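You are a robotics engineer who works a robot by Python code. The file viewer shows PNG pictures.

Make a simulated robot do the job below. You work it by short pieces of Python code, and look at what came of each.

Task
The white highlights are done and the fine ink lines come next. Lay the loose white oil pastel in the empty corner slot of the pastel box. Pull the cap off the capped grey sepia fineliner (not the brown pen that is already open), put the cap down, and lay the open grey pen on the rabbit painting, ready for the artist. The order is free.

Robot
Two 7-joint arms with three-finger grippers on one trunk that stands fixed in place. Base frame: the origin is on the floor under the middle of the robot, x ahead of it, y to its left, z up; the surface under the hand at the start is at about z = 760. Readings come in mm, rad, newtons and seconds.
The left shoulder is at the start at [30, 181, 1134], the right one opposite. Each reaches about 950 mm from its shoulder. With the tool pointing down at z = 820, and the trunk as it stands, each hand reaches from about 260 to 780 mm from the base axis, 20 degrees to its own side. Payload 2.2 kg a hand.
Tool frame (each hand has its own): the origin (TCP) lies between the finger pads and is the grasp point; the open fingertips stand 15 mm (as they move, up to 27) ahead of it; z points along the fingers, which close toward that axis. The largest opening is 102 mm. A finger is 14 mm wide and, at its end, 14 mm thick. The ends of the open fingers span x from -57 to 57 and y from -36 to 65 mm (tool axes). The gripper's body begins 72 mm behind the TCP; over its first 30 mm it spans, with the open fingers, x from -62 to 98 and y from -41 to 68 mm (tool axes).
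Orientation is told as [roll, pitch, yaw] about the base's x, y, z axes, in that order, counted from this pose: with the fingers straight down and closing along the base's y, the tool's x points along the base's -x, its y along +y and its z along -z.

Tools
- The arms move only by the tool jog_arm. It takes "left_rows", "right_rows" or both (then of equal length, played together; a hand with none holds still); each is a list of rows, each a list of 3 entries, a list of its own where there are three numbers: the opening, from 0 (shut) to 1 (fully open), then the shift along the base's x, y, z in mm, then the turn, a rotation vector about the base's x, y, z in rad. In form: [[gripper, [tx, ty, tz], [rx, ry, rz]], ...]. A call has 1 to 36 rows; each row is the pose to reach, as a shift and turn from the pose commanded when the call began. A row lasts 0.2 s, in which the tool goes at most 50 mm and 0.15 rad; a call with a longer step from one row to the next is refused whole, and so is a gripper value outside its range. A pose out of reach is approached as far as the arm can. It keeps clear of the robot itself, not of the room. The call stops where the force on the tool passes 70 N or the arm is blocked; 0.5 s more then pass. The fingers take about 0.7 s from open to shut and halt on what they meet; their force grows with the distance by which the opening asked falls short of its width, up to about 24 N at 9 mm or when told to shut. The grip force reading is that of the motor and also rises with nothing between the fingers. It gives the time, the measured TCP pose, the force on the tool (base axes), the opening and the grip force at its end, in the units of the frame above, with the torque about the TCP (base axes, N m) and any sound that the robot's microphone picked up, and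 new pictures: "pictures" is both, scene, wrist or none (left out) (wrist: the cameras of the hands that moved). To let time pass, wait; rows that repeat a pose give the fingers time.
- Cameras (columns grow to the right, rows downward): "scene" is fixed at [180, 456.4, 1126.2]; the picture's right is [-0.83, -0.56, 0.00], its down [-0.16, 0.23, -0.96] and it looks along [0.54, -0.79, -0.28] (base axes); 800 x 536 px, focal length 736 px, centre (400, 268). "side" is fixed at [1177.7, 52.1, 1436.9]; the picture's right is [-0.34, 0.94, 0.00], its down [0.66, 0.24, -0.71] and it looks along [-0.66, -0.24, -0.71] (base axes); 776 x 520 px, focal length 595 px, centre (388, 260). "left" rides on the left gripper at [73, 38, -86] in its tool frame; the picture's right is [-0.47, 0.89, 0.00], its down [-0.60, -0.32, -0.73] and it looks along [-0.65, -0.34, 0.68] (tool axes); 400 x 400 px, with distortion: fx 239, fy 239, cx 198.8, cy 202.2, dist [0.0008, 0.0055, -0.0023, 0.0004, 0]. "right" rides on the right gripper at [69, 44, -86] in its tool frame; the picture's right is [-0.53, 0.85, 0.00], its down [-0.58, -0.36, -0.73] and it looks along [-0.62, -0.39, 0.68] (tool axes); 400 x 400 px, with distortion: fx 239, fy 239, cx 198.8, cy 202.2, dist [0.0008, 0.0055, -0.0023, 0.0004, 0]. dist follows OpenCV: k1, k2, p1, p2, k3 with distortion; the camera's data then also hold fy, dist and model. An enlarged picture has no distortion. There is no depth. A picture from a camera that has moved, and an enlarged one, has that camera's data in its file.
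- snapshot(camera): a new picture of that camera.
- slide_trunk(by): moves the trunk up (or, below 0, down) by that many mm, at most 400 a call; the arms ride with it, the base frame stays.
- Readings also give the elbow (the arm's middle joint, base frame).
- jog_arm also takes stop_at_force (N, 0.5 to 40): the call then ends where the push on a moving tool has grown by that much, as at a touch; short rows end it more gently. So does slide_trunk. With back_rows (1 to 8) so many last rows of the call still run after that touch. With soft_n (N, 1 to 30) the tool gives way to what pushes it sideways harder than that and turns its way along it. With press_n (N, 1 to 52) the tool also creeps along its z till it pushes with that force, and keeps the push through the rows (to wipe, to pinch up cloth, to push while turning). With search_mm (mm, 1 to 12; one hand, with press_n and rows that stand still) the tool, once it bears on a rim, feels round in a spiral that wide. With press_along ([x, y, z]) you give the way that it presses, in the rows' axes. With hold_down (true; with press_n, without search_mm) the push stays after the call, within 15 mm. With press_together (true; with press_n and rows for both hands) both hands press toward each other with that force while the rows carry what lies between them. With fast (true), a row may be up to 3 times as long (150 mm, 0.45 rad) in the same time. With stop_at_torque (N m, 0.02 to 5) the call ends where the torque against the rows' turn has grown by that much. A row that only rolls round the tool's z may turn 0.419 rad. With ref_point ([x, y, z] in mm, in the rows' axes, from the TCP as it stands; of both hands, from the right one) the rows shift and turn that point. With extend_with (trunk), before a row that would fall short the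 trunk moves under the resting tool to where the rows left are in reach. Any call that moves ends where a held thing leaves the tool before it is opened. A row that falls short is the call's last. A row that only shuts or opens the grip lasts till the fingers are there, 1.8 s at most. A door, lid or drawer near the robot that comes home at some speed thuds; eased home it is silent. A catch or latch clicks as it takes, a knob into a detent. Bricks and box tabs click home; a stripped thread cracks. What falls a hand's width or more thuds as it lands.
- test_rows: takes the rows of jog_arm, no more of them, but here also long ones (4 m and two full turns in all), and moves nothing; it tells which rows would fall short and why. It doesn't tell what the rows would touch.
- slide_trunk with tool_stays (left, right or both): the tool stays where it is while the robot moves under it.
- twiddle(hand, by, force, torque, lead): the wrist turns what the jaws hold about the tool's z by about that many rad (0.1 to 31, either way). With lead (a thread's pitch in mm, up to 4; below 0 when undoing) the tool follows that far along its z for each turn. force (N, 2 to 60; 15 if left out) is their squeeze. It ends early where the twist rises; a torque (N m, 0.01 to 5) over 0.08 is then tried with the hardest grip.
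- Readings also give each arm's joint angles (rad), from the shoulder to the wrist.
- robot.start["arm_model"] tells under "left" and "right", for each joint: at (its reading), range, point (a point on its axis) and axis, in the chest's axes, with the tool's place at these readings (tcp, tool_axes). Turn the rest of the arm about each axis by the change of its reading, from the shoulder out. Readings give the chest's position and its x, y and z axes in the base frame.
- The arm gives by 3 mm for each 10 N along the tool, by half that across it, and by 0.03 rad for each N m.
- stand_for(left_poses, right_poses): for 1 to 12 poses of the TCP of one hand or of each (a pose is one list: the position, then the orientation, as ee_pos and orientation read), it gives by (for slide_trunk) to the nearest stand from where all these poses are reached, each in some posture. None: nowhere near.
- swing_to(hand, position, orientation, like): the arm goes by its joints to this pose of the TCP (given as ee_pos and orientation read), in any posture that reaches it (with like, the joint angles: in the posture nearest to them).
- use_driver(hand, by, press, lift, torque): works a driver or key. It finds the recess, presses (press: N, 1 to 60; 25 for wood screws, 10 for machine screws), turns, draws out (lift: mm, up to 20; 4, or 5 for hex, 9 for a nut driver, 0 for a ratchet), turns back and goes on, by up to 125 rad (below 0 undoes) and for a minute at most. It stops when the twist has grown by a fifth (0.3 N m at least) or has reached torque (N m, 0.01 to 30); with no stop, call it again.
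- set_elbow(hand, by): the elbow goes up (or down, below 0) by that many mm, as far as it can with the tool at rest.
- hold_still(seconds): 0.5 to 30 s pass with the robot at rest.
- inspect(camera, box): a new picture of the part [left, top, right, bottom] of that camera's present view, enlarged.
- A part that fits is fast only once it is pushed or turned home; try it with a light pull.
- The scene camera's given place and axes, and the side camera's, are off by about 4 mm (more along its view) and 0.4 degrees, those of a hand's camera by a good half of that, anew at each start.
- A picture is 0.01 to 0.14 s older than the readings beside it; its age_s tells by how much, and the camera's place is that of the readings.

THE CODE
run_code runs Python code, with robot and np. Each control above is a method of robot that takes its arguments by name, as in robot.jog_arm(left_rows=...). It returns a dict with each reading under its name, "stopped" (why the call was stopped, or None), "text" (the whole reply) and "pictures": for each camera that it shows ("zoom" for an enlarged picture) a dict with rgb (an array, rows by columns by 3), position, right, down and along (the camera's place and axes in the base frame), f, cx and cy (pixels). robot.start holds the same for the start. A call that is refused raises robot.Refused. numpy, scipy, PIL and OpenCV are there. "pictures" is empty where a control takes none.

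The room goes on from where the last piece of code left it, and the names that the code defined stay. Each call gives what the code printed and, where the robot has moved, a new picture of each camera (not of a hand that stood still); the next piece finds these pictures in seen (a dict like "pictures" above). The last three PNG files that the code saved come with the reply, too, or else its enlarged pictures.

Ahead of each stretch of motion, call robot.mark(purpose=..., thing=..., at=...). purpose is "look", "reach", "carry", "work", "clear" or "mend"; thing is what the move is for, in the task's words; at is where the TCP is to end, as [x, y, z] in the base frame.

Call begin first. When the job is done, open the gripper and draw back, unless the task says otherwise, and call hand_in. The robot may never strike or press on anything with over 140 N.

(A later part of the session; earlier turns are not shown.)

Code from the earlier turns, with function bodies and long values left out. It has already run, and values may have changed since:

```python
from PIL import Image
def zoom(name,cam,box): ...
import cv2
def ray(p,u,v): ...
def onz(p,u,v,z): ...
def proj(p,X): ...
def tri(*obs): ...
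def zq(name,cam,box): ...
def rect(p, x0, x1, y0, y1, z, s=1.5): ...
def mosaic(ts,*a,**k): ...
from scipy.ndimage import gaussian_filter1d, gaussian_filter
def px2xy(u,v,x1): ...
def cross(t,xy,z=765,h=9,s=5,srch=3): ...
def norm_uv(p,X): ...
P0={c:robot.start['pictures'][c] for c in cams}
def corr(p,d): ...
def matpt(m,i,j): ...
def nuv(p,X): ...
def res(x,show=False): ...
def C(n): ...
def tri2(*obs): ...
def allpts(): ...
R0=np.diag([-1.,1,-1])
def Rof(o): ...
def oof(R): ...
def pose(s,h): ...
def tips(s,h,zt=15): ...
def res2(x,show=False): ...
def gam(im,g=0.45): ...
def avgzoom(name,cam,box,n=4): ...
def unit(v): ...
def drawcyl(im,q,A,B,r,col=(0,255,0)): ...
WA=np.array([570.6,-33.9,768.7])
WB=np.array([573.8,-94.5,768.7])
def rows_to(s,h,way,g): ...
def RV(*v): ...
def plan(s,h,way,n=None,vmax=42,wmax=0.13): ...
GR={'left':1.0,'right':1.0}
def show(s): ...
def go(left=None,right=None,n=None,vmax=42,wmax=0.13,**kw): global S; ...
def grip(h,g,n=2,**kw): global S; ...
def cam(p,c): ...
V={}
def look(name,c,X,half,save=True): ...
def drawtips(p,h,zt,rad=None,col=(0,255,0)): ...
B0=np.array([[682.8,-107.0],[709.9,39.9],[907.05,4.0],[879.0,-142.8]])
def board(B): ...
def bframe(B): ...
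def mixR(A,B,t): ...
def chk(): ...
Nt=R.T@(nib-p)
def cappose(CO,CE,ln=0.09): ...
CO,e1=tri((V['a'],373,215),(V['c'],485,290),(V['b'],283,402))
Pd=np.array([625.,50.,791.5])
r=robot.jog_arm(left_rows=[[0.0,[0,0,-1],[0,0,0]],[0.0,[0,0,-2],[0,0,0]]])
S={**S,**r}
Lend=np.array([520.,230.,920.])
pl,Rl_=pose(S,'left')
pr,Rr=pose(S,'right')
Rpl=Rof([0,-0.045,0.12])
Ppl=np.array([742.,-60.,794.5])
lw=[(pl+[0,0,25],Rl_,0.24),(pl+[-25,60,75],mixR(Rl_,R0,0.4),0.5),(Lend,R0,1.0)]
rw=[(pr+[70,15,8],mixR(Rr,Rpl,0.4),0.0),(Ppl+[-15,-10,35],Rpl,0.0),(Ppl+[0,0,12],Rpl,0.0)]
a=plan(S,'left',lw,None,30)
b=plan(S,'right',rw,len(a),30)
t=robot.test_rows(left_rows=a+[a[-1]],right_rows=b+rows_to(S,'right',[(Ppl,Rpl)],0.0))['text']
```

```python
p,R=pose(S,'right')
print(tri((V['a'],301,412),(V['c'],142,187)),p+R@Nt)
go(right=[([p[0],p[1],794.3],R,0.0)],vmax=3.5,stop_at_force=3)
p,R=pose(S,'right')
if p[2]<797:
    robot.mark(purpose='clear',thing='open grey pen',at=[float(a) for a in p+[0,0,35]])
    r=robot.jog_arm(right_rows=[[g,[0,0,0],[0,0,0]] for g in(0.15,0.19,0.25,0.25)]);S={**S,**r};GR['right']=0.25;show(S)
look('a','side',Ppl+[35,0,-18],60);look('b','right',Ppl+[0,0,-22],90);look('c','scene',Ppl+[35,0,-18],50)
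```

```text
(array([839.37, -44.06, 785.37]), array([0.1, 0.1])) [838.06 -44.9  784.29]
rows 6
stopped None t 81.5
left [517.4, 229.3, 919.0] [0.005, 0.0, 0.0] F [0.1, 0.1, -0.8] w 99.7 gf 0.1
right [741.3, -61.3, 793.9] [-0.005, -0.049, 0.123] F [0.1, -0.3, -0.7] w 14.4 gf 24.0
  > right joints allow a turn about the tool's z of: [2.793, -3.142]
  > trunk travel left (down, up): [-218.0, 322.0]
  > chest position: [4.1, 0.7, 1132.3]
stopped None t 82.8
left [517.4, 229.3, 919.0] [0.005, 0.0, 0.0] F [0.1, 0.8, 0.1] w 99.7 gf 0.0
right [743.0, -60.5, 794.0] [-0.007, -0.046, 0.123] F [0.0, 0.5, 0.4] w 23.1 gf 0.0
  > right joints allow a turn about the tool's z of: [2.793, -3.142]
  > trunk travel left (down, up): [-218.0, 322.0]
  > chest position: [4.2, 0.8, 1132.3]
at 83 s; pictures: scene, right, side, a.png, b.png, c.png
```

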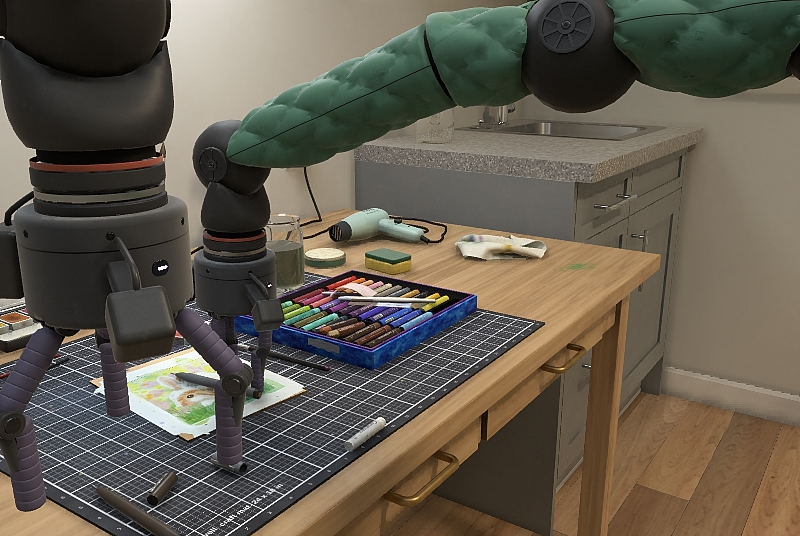

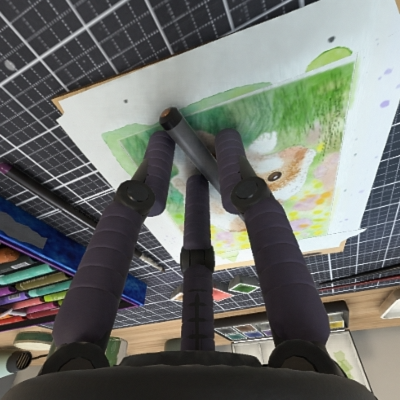

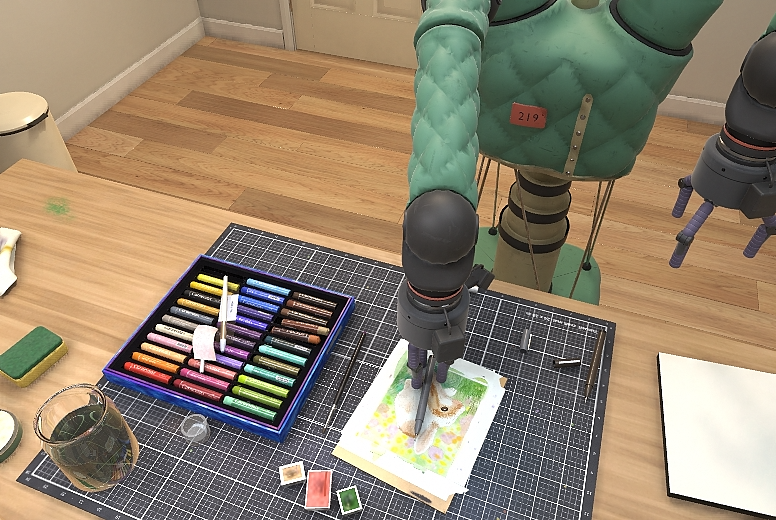

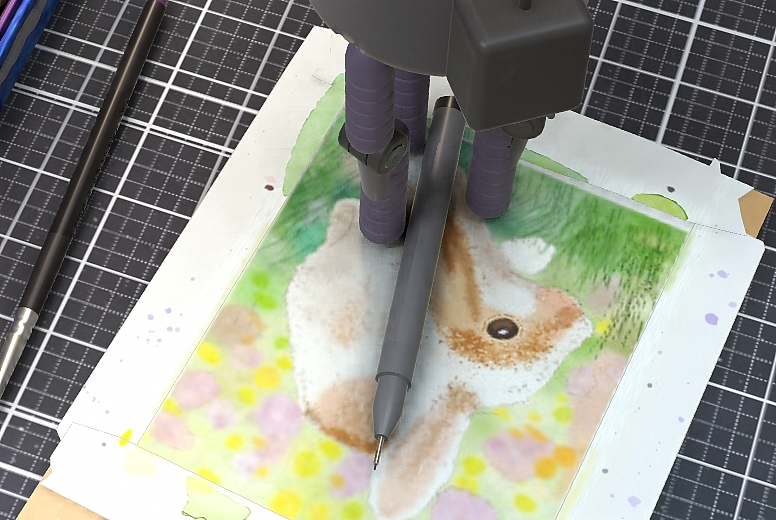

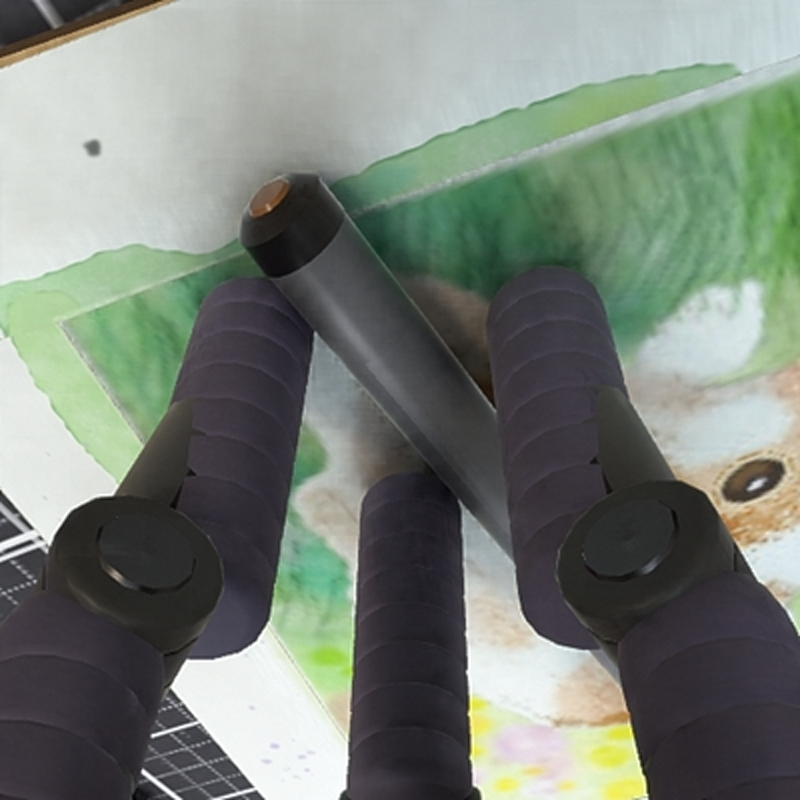

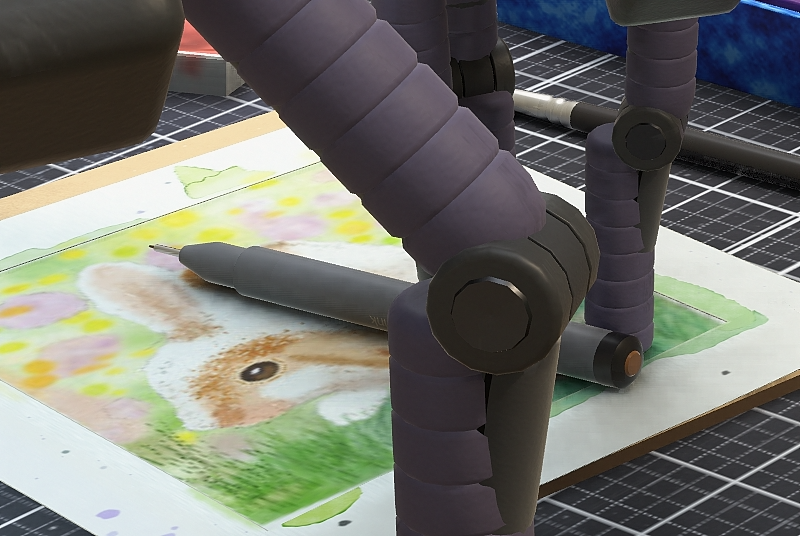

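```python
p,R=pose(S,'right')
wa=unit(WB-WA);wy=np.arctan2(wa[0],-wa[1])
Rw=Rof([0,0,-np.pi/2+wy]);Gw=(WA+WB)/2+3.5*wa
Tw=Gw-Rw@[0,4.8,23.6];print(Tw,wy)
robot.mark(purpose='reach',thing='loose white oil pastel',at=[float(a) for a in Tw])
w=[(p+[0,-1,12],R,0.32),(p+[-2,-1,32],R,0.32),(Tw+[25,0,45],mixR(R,Rw,0.92),0.32),(Tw+[0,0,18],Rw,0.32)]
t=robot.test_rows(right_rows=plan(S,'right',w,None,25))['text'];print(t)
if t.startswith('every'):
    go(right=w,vmax=25)
    for n,c,hf in(('a','scene',40),('b','side',35),('c','right',90)):
        q=look(n,c,Gw+[0,0,10],hf,False);im=drawtips(q,'right',27);drawcyl(im,q,WA,WB,5.5,(255,0,0));Image.fromarray(im).save(n+'.png')
```

```text
[567.59 -67.95 792.3 ] 0.05275628177203504
every row is in reach
rows 16
stopped None t 87.1
left [517.4, 229.2, 919.0] [0.005, 0.0, 0.0] F [0.1, -0.5, -0.6] w 99.7 gf 0.1
right [565.9, -68.5, 810.2] [0.009, -0.001, -1.518] F [0.1, 0.0, 0.6] w 30.4 gf 0.0
  > right joints allow a turn about the tool's z of: [0.873, -5.061]
  > trunk travel left (down, up): [-218.0, 322.0]
  > chest position: [3.8, 0.1, 1132.0]
at 87 s; pictures: scene, right, side, a.png, b.png, c.png
```

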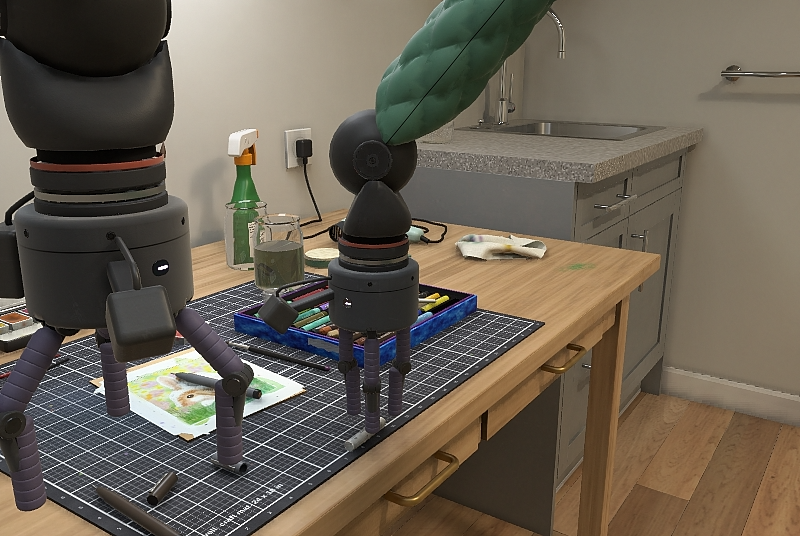

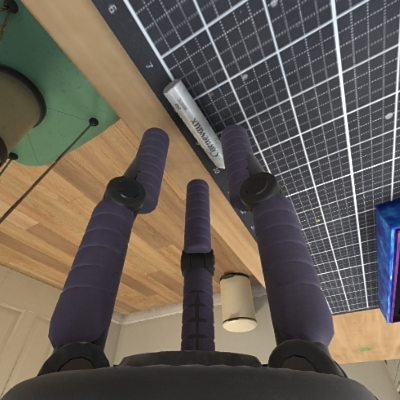

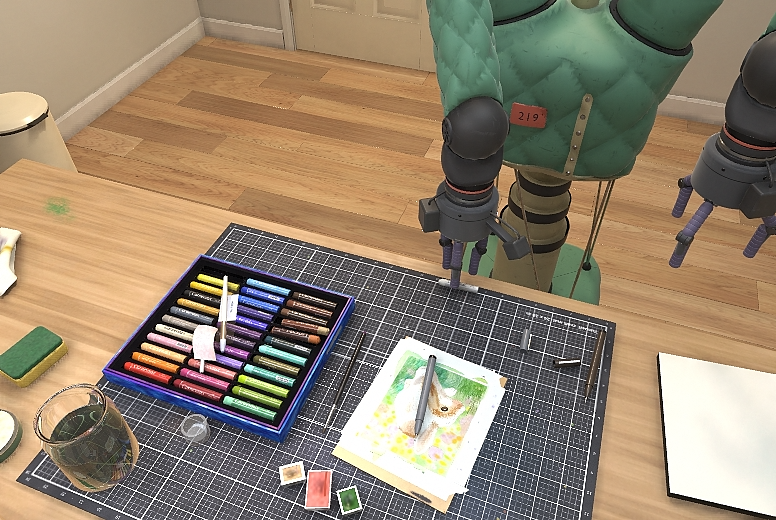

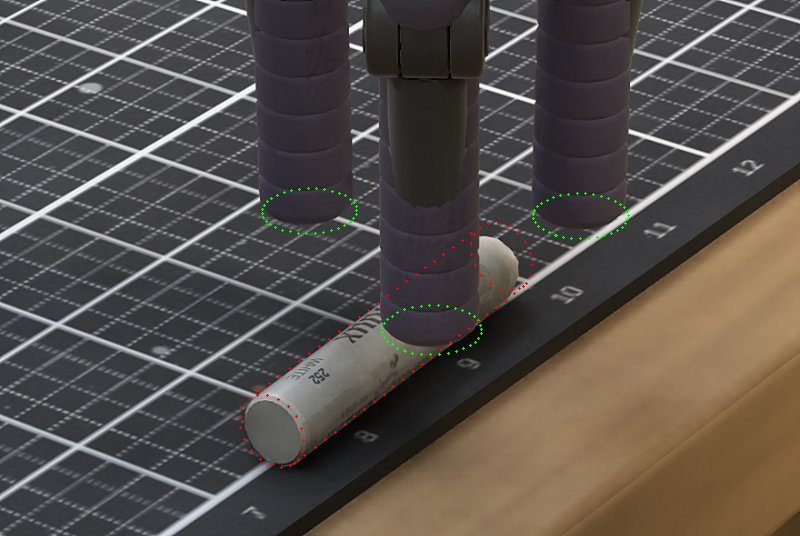

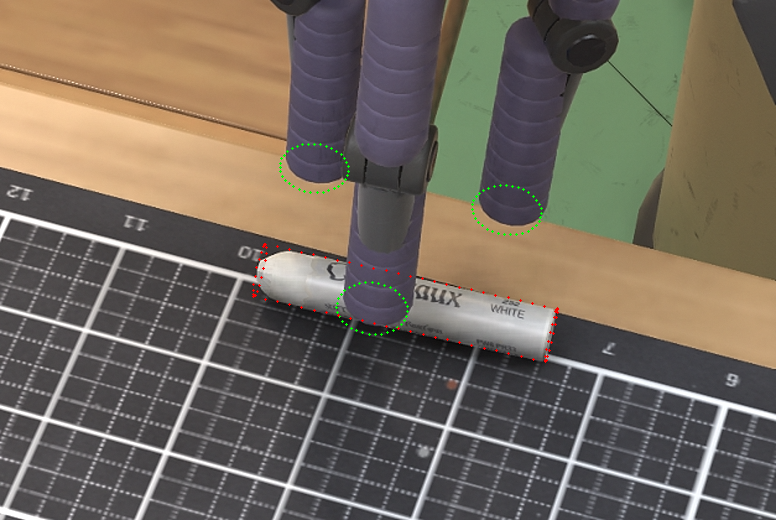

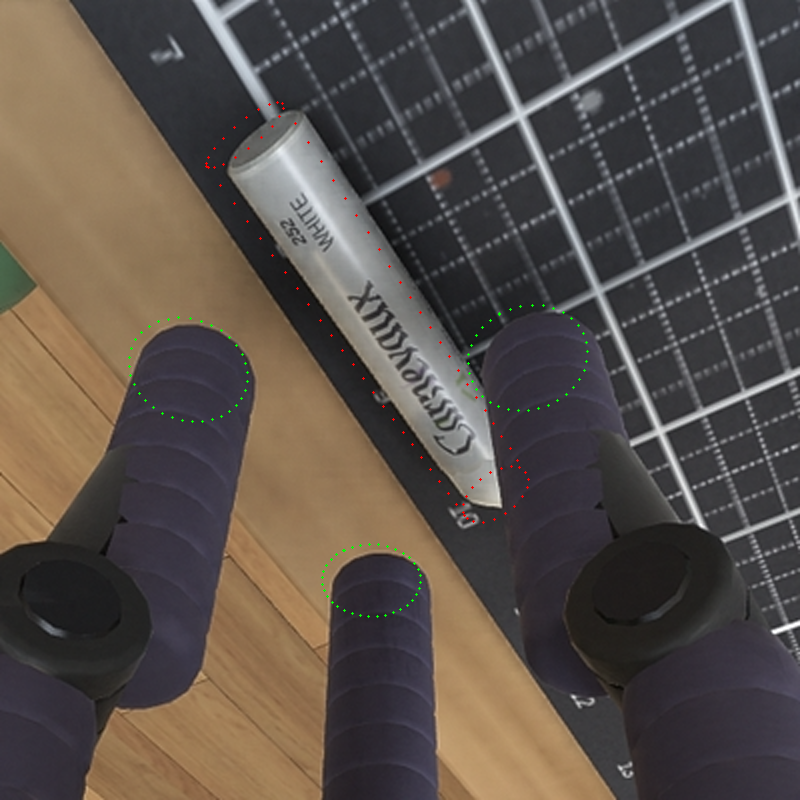

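```python
Tw=np.array([568.3,-67.5,791.3])
go(right=[(Tw,Rw,0.32)],vmax=6,stop_at_force=5)
if np.linalg.norm(pose(S,'right')[0]-Tw)<2.5:
    grip('right',0.13,3)
for n,c,hf in(('a','scene',35),('b','side',30),('c','right',90)):
    q=look(n,c,Gw+[0,0,5],hf,False);im=drawtips(q,'right',26.5);drawcyl(im,q,WA,WB,5.5,(255,0,0));Image.fromarray(im).save(n+'.png')
```

```text
rows 6
stopped None t 88.7
left [517.7, 230.3, 919.5] [0.005, 0.0, 0.0] F [-0.8, 0.7, -0.4] w 99.7 gf 0.0
right [568.4, -67.6, 793.1] [-0.005, -0.001, -1.52] F [0.4, -0.3, 0.8] w 30.4 gf 0.1
  > right joints allow a turn about the tool's z of: [0.873, -5.061]
  > trunk travel left (down, up): [-218.0, 322.0]
  > chest position: [3.8, 0.1, 1132.0]
stopped None t 89.9
left [517.8, 230.3, 919.4] [0.005, 0.0, 0.0] F [0.1, 0.8, 0.7] w 99.7 gf 0.0
right [568.8, -67.8, 792.7] [-0.008, -0.002, -1.519] F [0.1, -0.3, -0.2] w 16.1 gf 11.7
  > right joints allow a turn about the tool's z of: [0.873, -5.061]
  > trunk travel left (down, up): [-218.0, 322.0]
  > chest position: [3.9, 0.1, 1132.0]
at 90 s; pictures: scene, right, side, a.png, b.png, c.png
```

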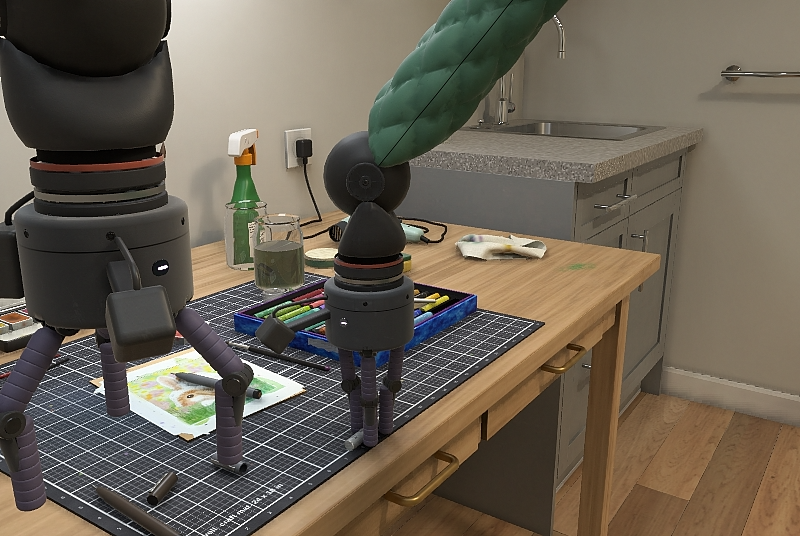

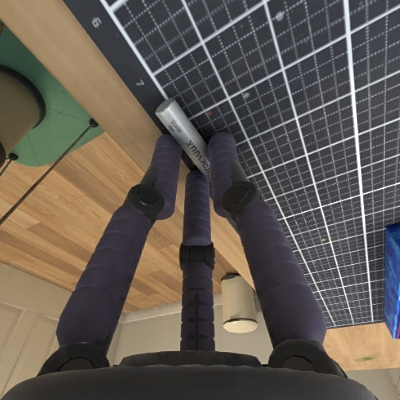

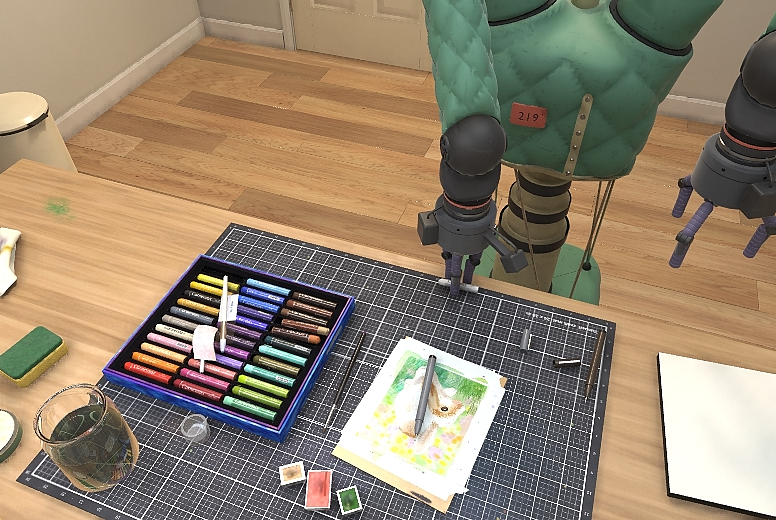

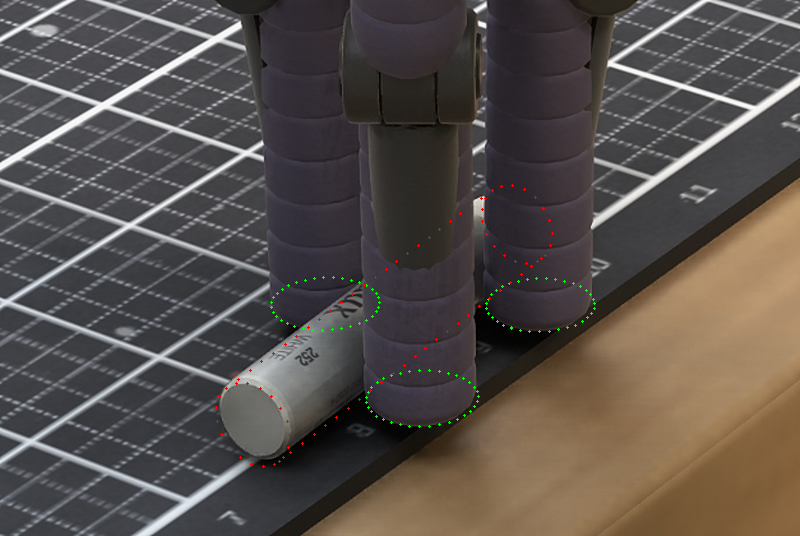

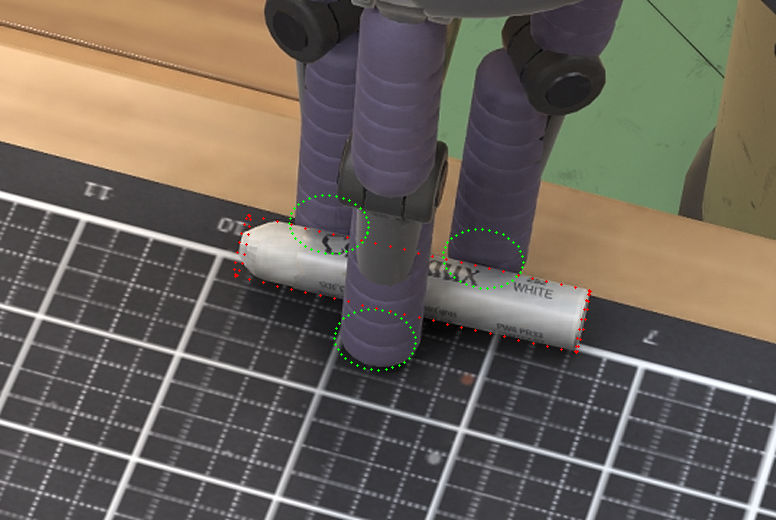

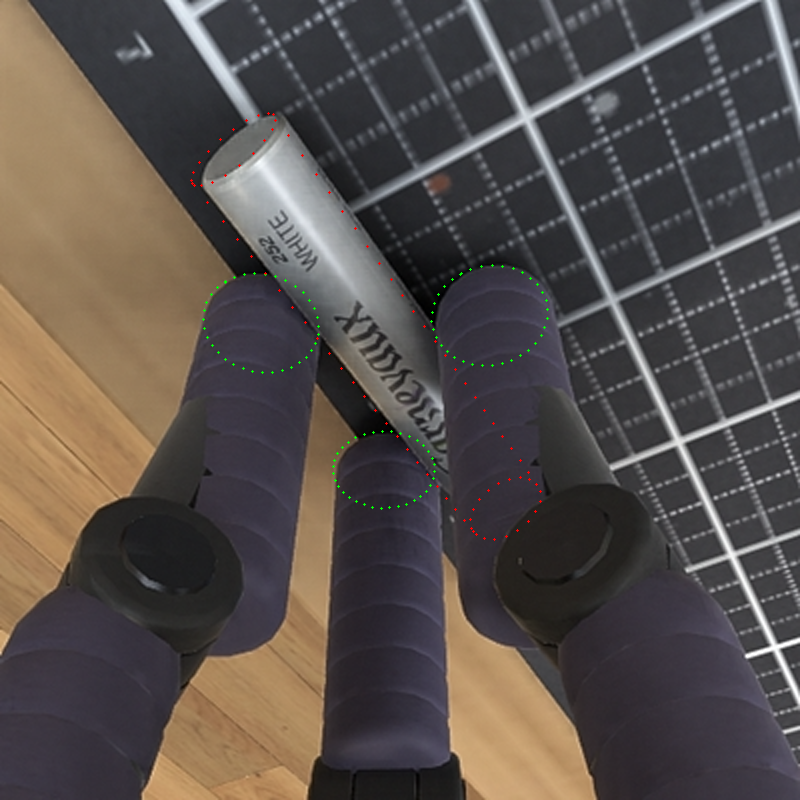

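```python
p,R=pose(S,'right')
WAt=R.T@(WA+[0.5,0,0.4]-p);WBt=R.T@(WB+[0.5,0,0.4]-p);print(WAt,WBt)
Rs=Rof([0,0,-np.pi/2+0.006]);slot=np.array([683.7,-402.8,792.3])
Ts=slot-Rs@((WAt+WBt)/2);print(Ts)
robot.mark(purpose='carry',thing='white oil pastel',at=[float(a) for a in Ts])
w=[(p+[2,0,18],R,0.13),([615,-230,835],Rs,0.13),(Ts+[-22,15,22],Rs,0.13),(Ts+[0,0,12],Rs,0.13)]
t=robot.test_rows(right_rows=plan(S,'right',w+[(Ts,Rs,0.13)],None,28))['text'];print(t)
SL=np.array([[677.9,-438.3,782],[689.7,-438.3,782],[689.4,-366.2,782],[677.7,-366.2,782]])
def slotview():
    p,R=pose(S,'right')
    for n,c,hf in(('a','scene',35),('b','side',35),('c','right',90)):
        q=look(n,c,slot,hf,False);im=gam(q['rgb'],0.6);drawcyl(im,q,p+R@WAt,p+R@WBt,5.5,(255,0,0))
        for u,v in proj(q,SL): cv2.circle(im,(int(u),int(v)),3,(0,255,0),1)
        Image.fromarray(im).save(n+'.png')
    print(p+R@WAt,p+R@WBt)
if t.startswith('every'):
    go(right=w,vmax=28);slotview()
```

```text
[33.78  4.24 23.5 ] [-26.9    4.3   23.62]
[ 679.45 -406.27  815.86]
every row is in reach
rows 19
stopped None t 94.3
left [519.6, 229.2, 918.8] [0.008, -0.001, 0.001] F [0.4, -0.3, 0.2] w 99.7 gf 0.1
right [679.7, -406.8, 827.4] [0.002, 0.002, -1.566] F [0.2, -0.1, 0.3] w 15.5 gf 11.0
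  > right joints allow a turn about the tool's z of: [1.571, -4.363]
  > trunk travel left (down, up): [-218.0, 322.0]
  > chest position: [4.1, -1.8, 1133.1]
[ 683.82 -372.95  803.98] [ 684.18 -433.63  803.73]
at 94 s; pictures: scene, right, side, a.png, b.png, c.png
```

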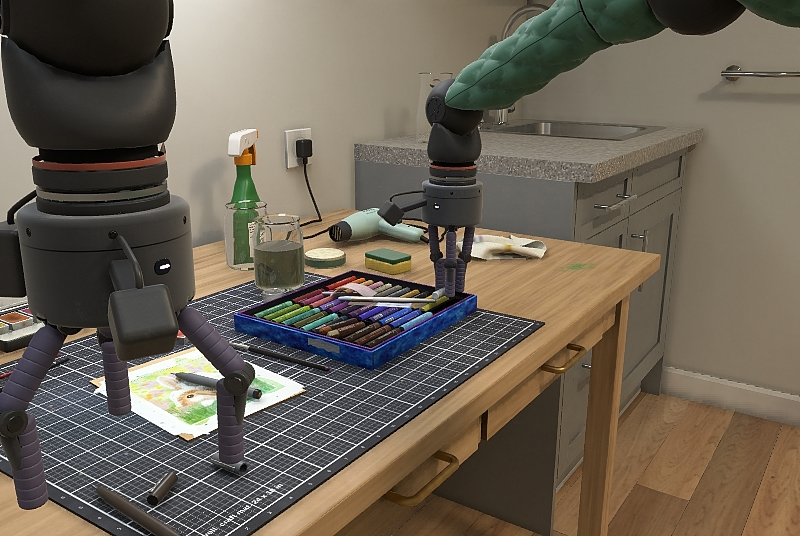

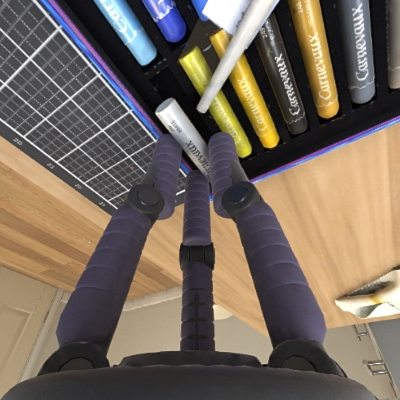

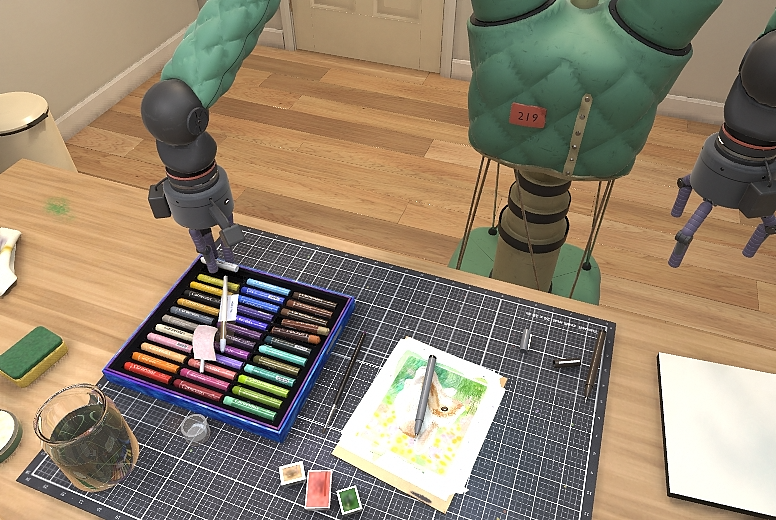

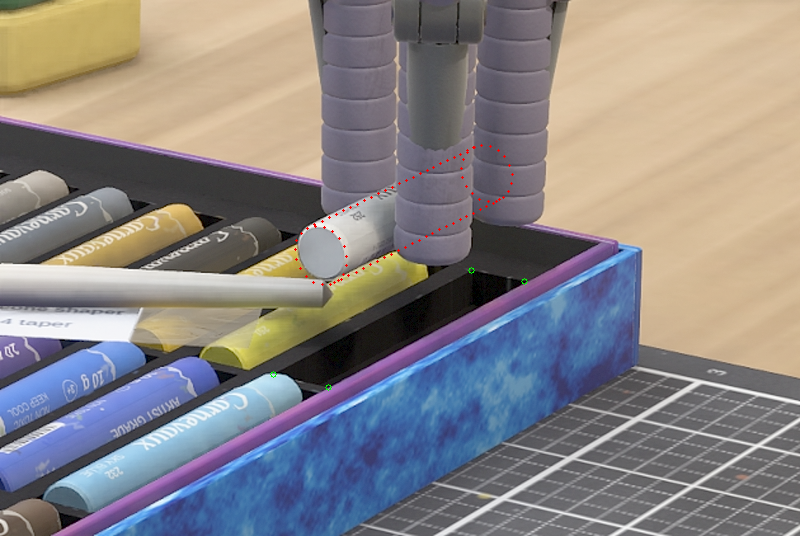

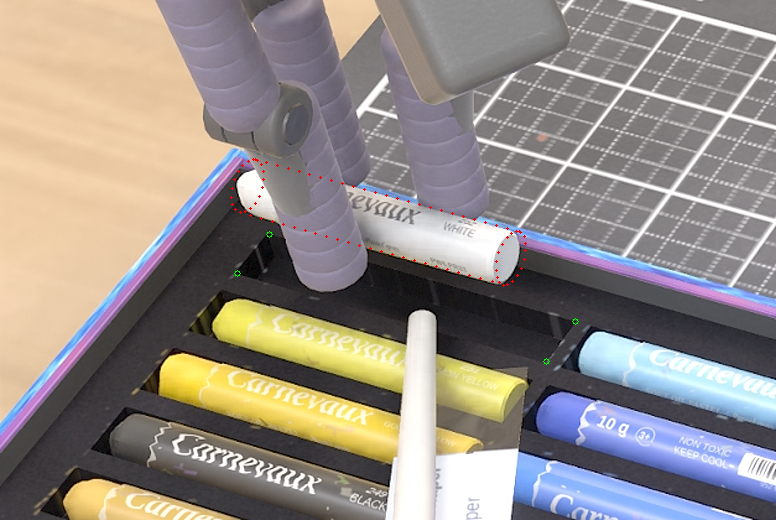

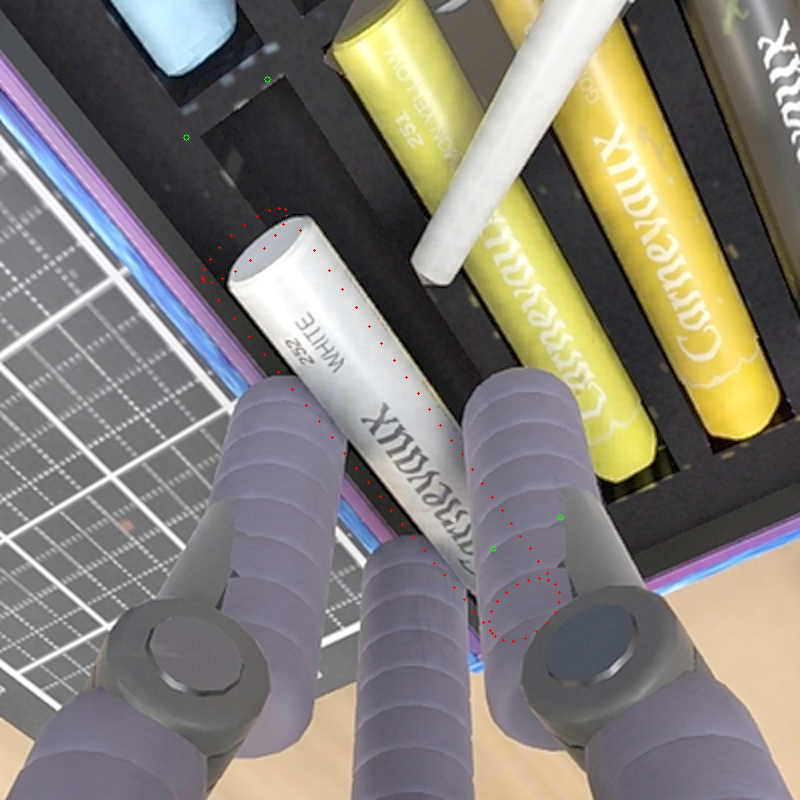

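```python
p,R=pose(S,'right')
go(right=[(p+[-0.6,0.8,-12.2],R,0.13)],vmax=3.5,stop_at_force=3);slotview()
```

```text
rows 6
stopped None t 96.5
left [519.7, 229.2, 918.8] [0.008, -0.001, 0.001] F [-0.3, 0.5, 0.0] w 99.7 gf 0.1
right [678.4, -405.4, 816.1] [0.002, 0.002, -1.566] F [0.0, -0.5, 1.9] w 15.5 gf 11.3
  > right joints allow a turn about the tool's z of: [1.571, -4.363]
  > trunk travel left (down, up): [-218.0, 322.0]
  > chest position: [4.0, -1.8, 1133.1]
[ 682.52 -371.55  792.68] [ 682.88 -432.23  792.43]
at 96 s; pictures: scene, right, side, a.png, b.png, c.png
```

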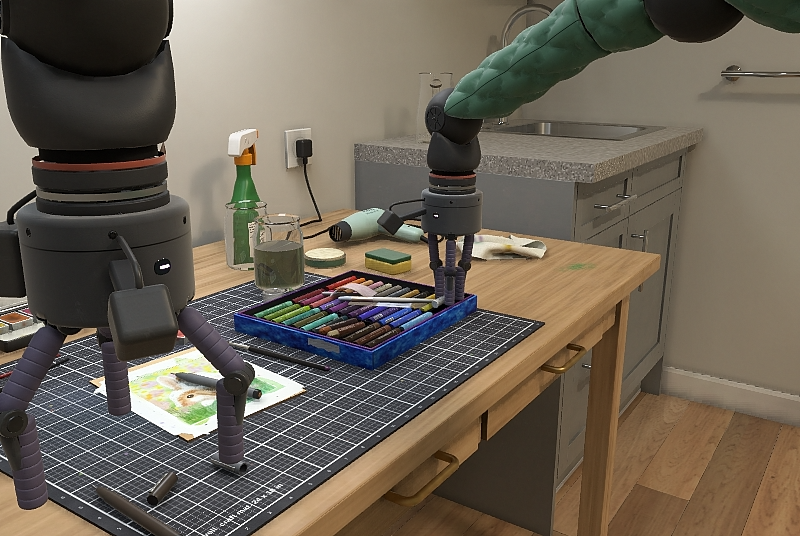

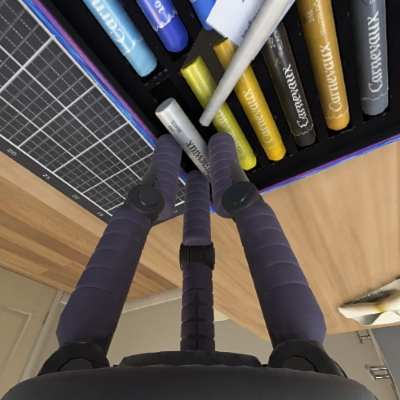

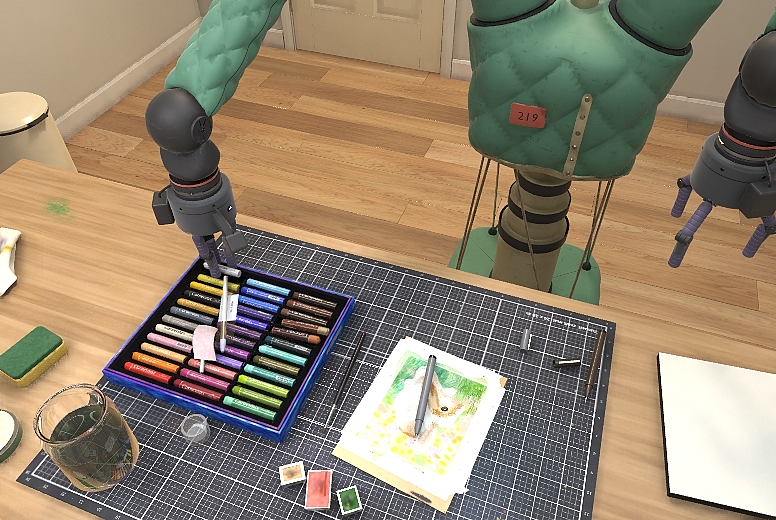

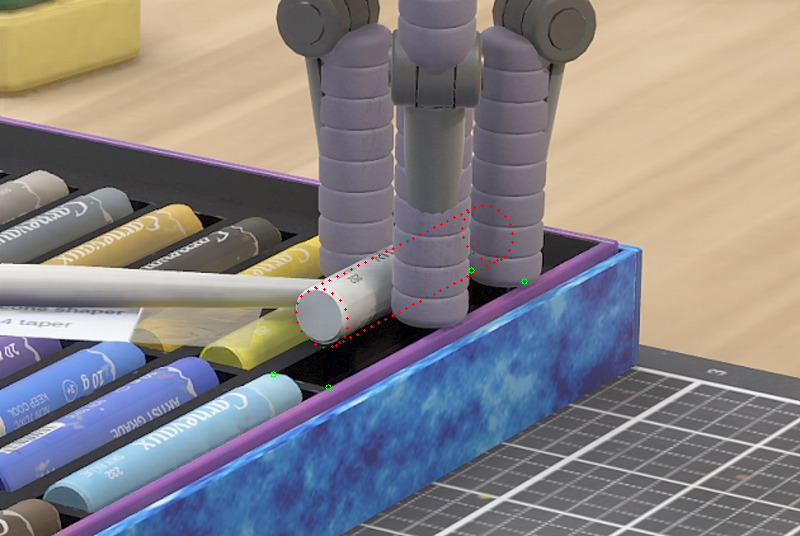

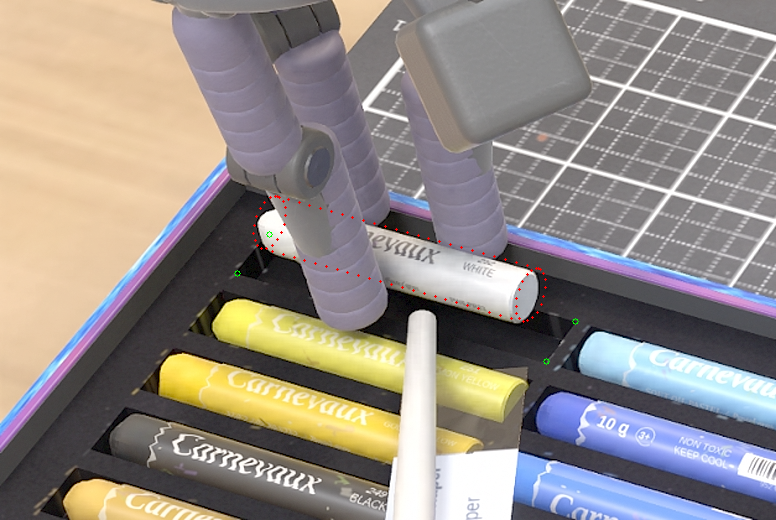

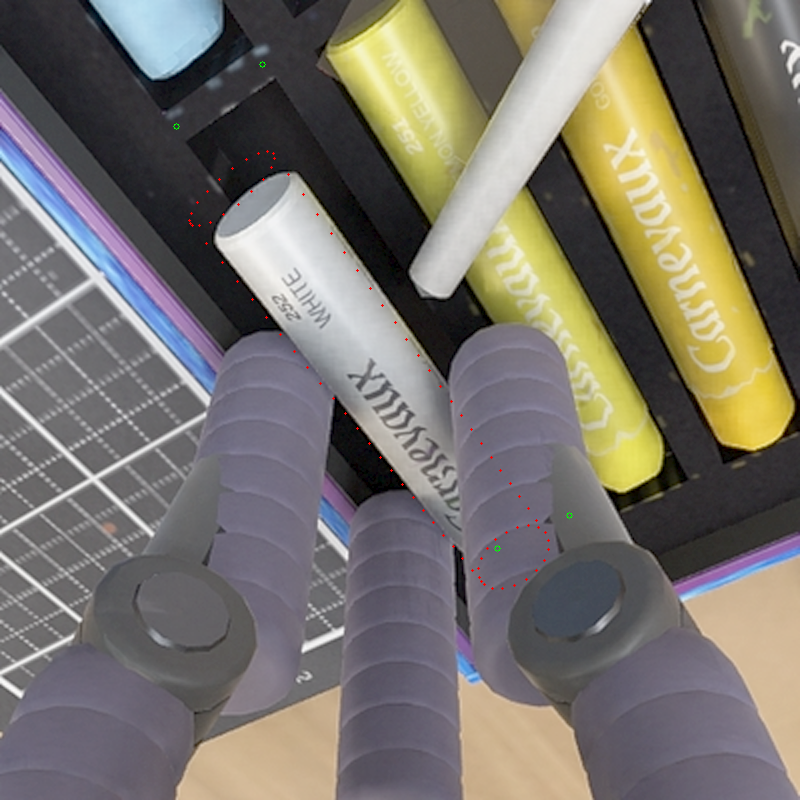

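```python
Rend=np.array([560.,-390.,930.])
robot.mark(purpose='clear',thing='white oil pastel',at=[float(a) for a in Rend])
r=robot.jog_arm(right_rows=[[g,[0.6,0,0.3],[0,0,0]] for g in(0.13,0.18,0.24,0.24)]);S={**S,**r};GR['right']=0.24;show(S)
slotview()
```

```text
stopped None t 97.6
left [519.6, 229.2, 918.8] [0.008, -0.001, 0.001] F [0.1, 0.4, -0.2] w 99.7 gf 0.0
right [678.8, -405.7, 816.1] [0.0, 0.0, -1.566] F [0.3, -0.3, 1.4] w 22.8 gf 0.8
  > right joints allow a turn about the tool's z of: [1.571, -4.363]
  > trunk travel left (down, up): [-218.0, 322.0]
  > chest position: [4.0, -1.7, 1133.1]
[ 682.88 -371.9   792.6 ] [ 683.23 -432.58  792.48]
at 98 s; pictures: scene, right, side, a.png, b.png, c.png
```

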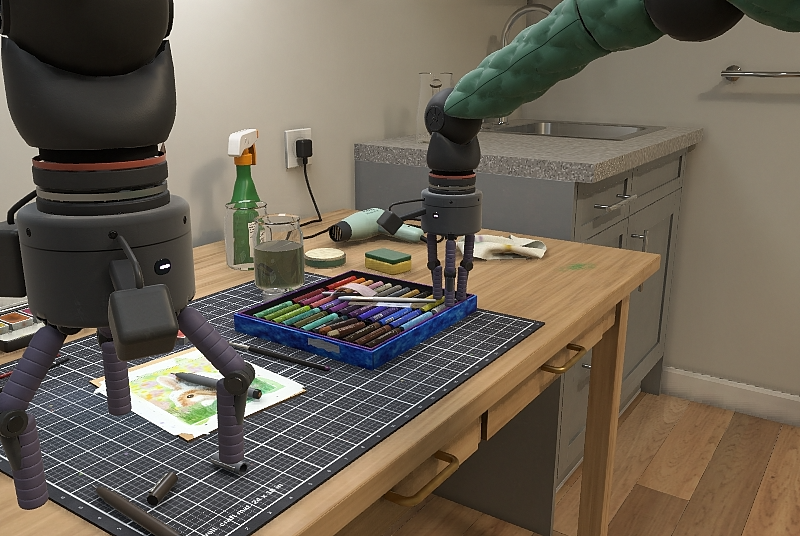

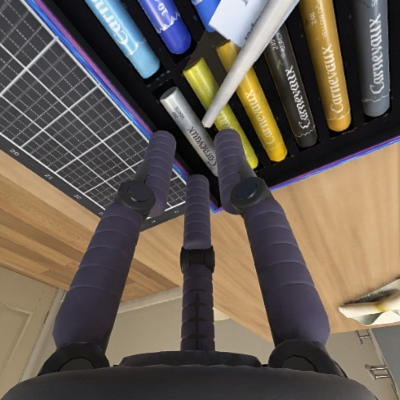

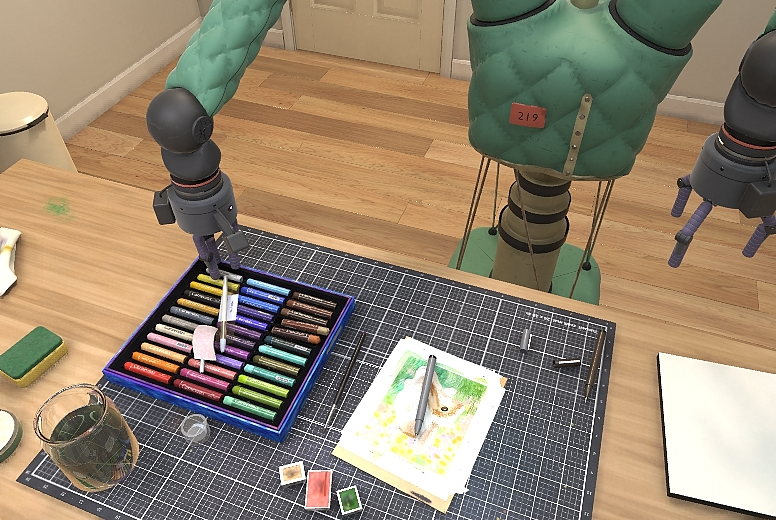

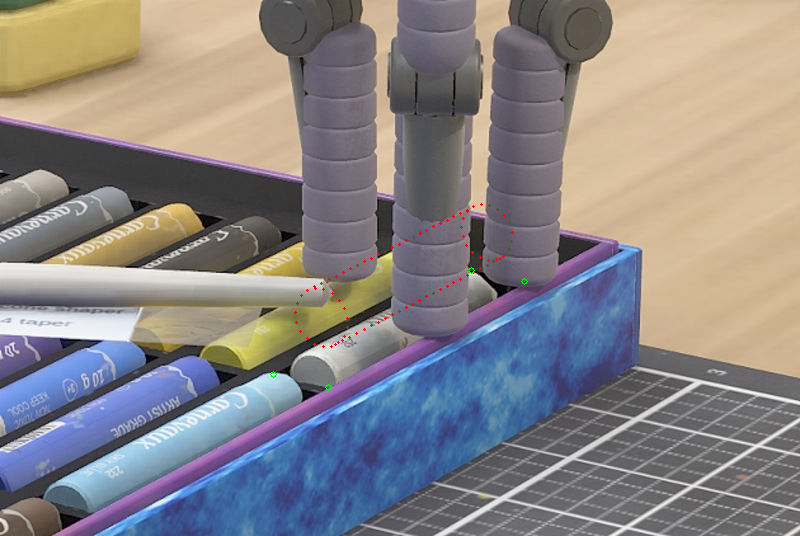

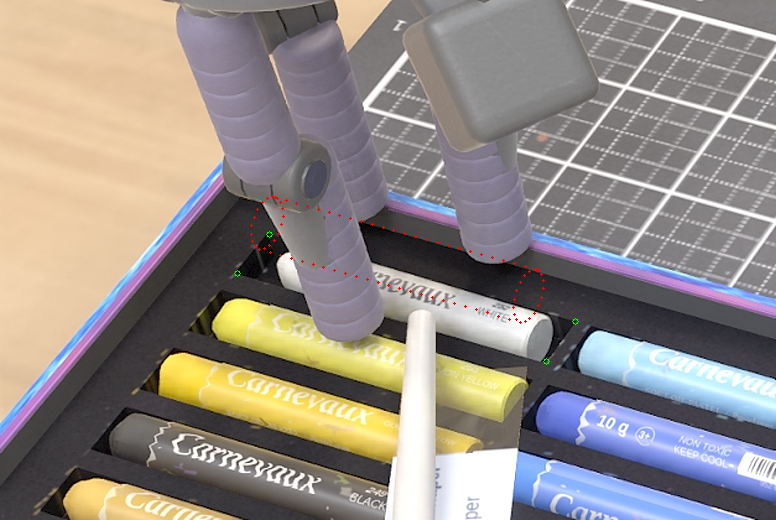

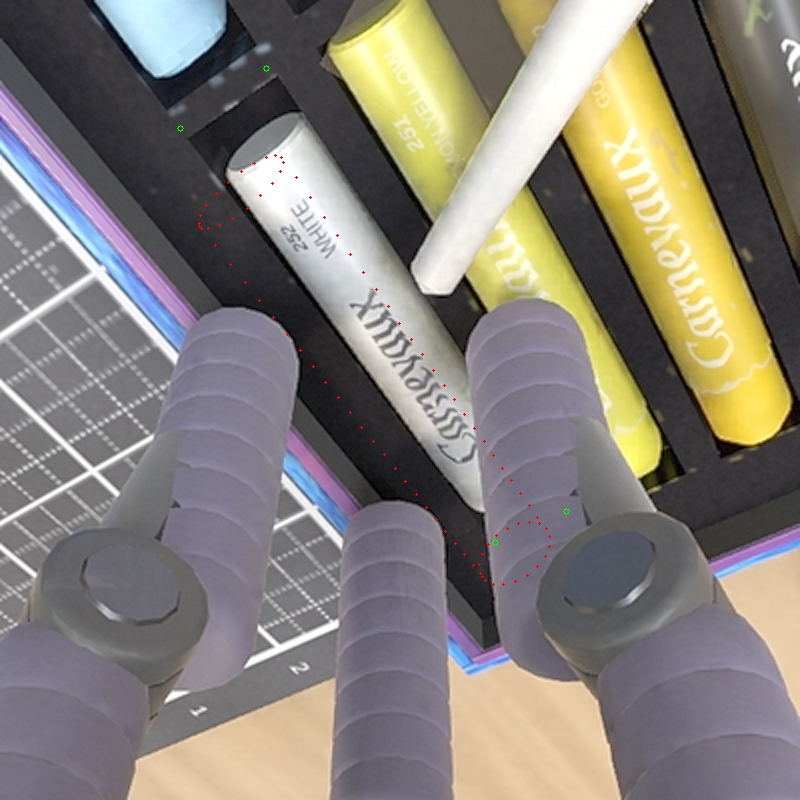

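```python
p,R=pose(S,'right')
go(right=[(p+[0,0,30],R,0.24),(Rend,R,1.0)],vmax=30)
q=look('a','side',slot,45)
q=look('b','side',[760,0,766],115,False);im=q['rgb'].copy()
for u,v in proj(q,np.c_[B0,np.full(4,766.5)]): cv2.circle(im,(int(u),int(v)),3,(255,0,0),1)
Image.fromarray(im).save('b.png')
now=robot.snapshot(camera='side')['pictures']['side']['rgb']
d=np.abs(gaussian_filter(now.astype(float)-P0['side']['rgb'].astype(float),(1,1,0))).max(2)
Image.fromarray(np.clip(d*3,0,255).astype(np.uint8)).save('c.png')
```

```text
rows 10
stopped None t 100.2
left [519.8, 229.1, 918.7] [0.008, -0.001, 0.001] F [0.8, 0.1, -0.2] w 99.7 gf 0.1
right [558.9, -388.4, 929.5] [0.0, 0.0, -1.564] F [-0.2, 0.1, 0.3] w 99.4 gf 0.1
  > right joints allow a turn about the tool's z of: [1.571, -4.363]
  > trunk travel left (down, up): [-218.0, 322.0]
  > chest position: [3.5, 1.0, 1131.2]
at 100 s; pictures: scene, right, side, a.png, b.png, c.png
```

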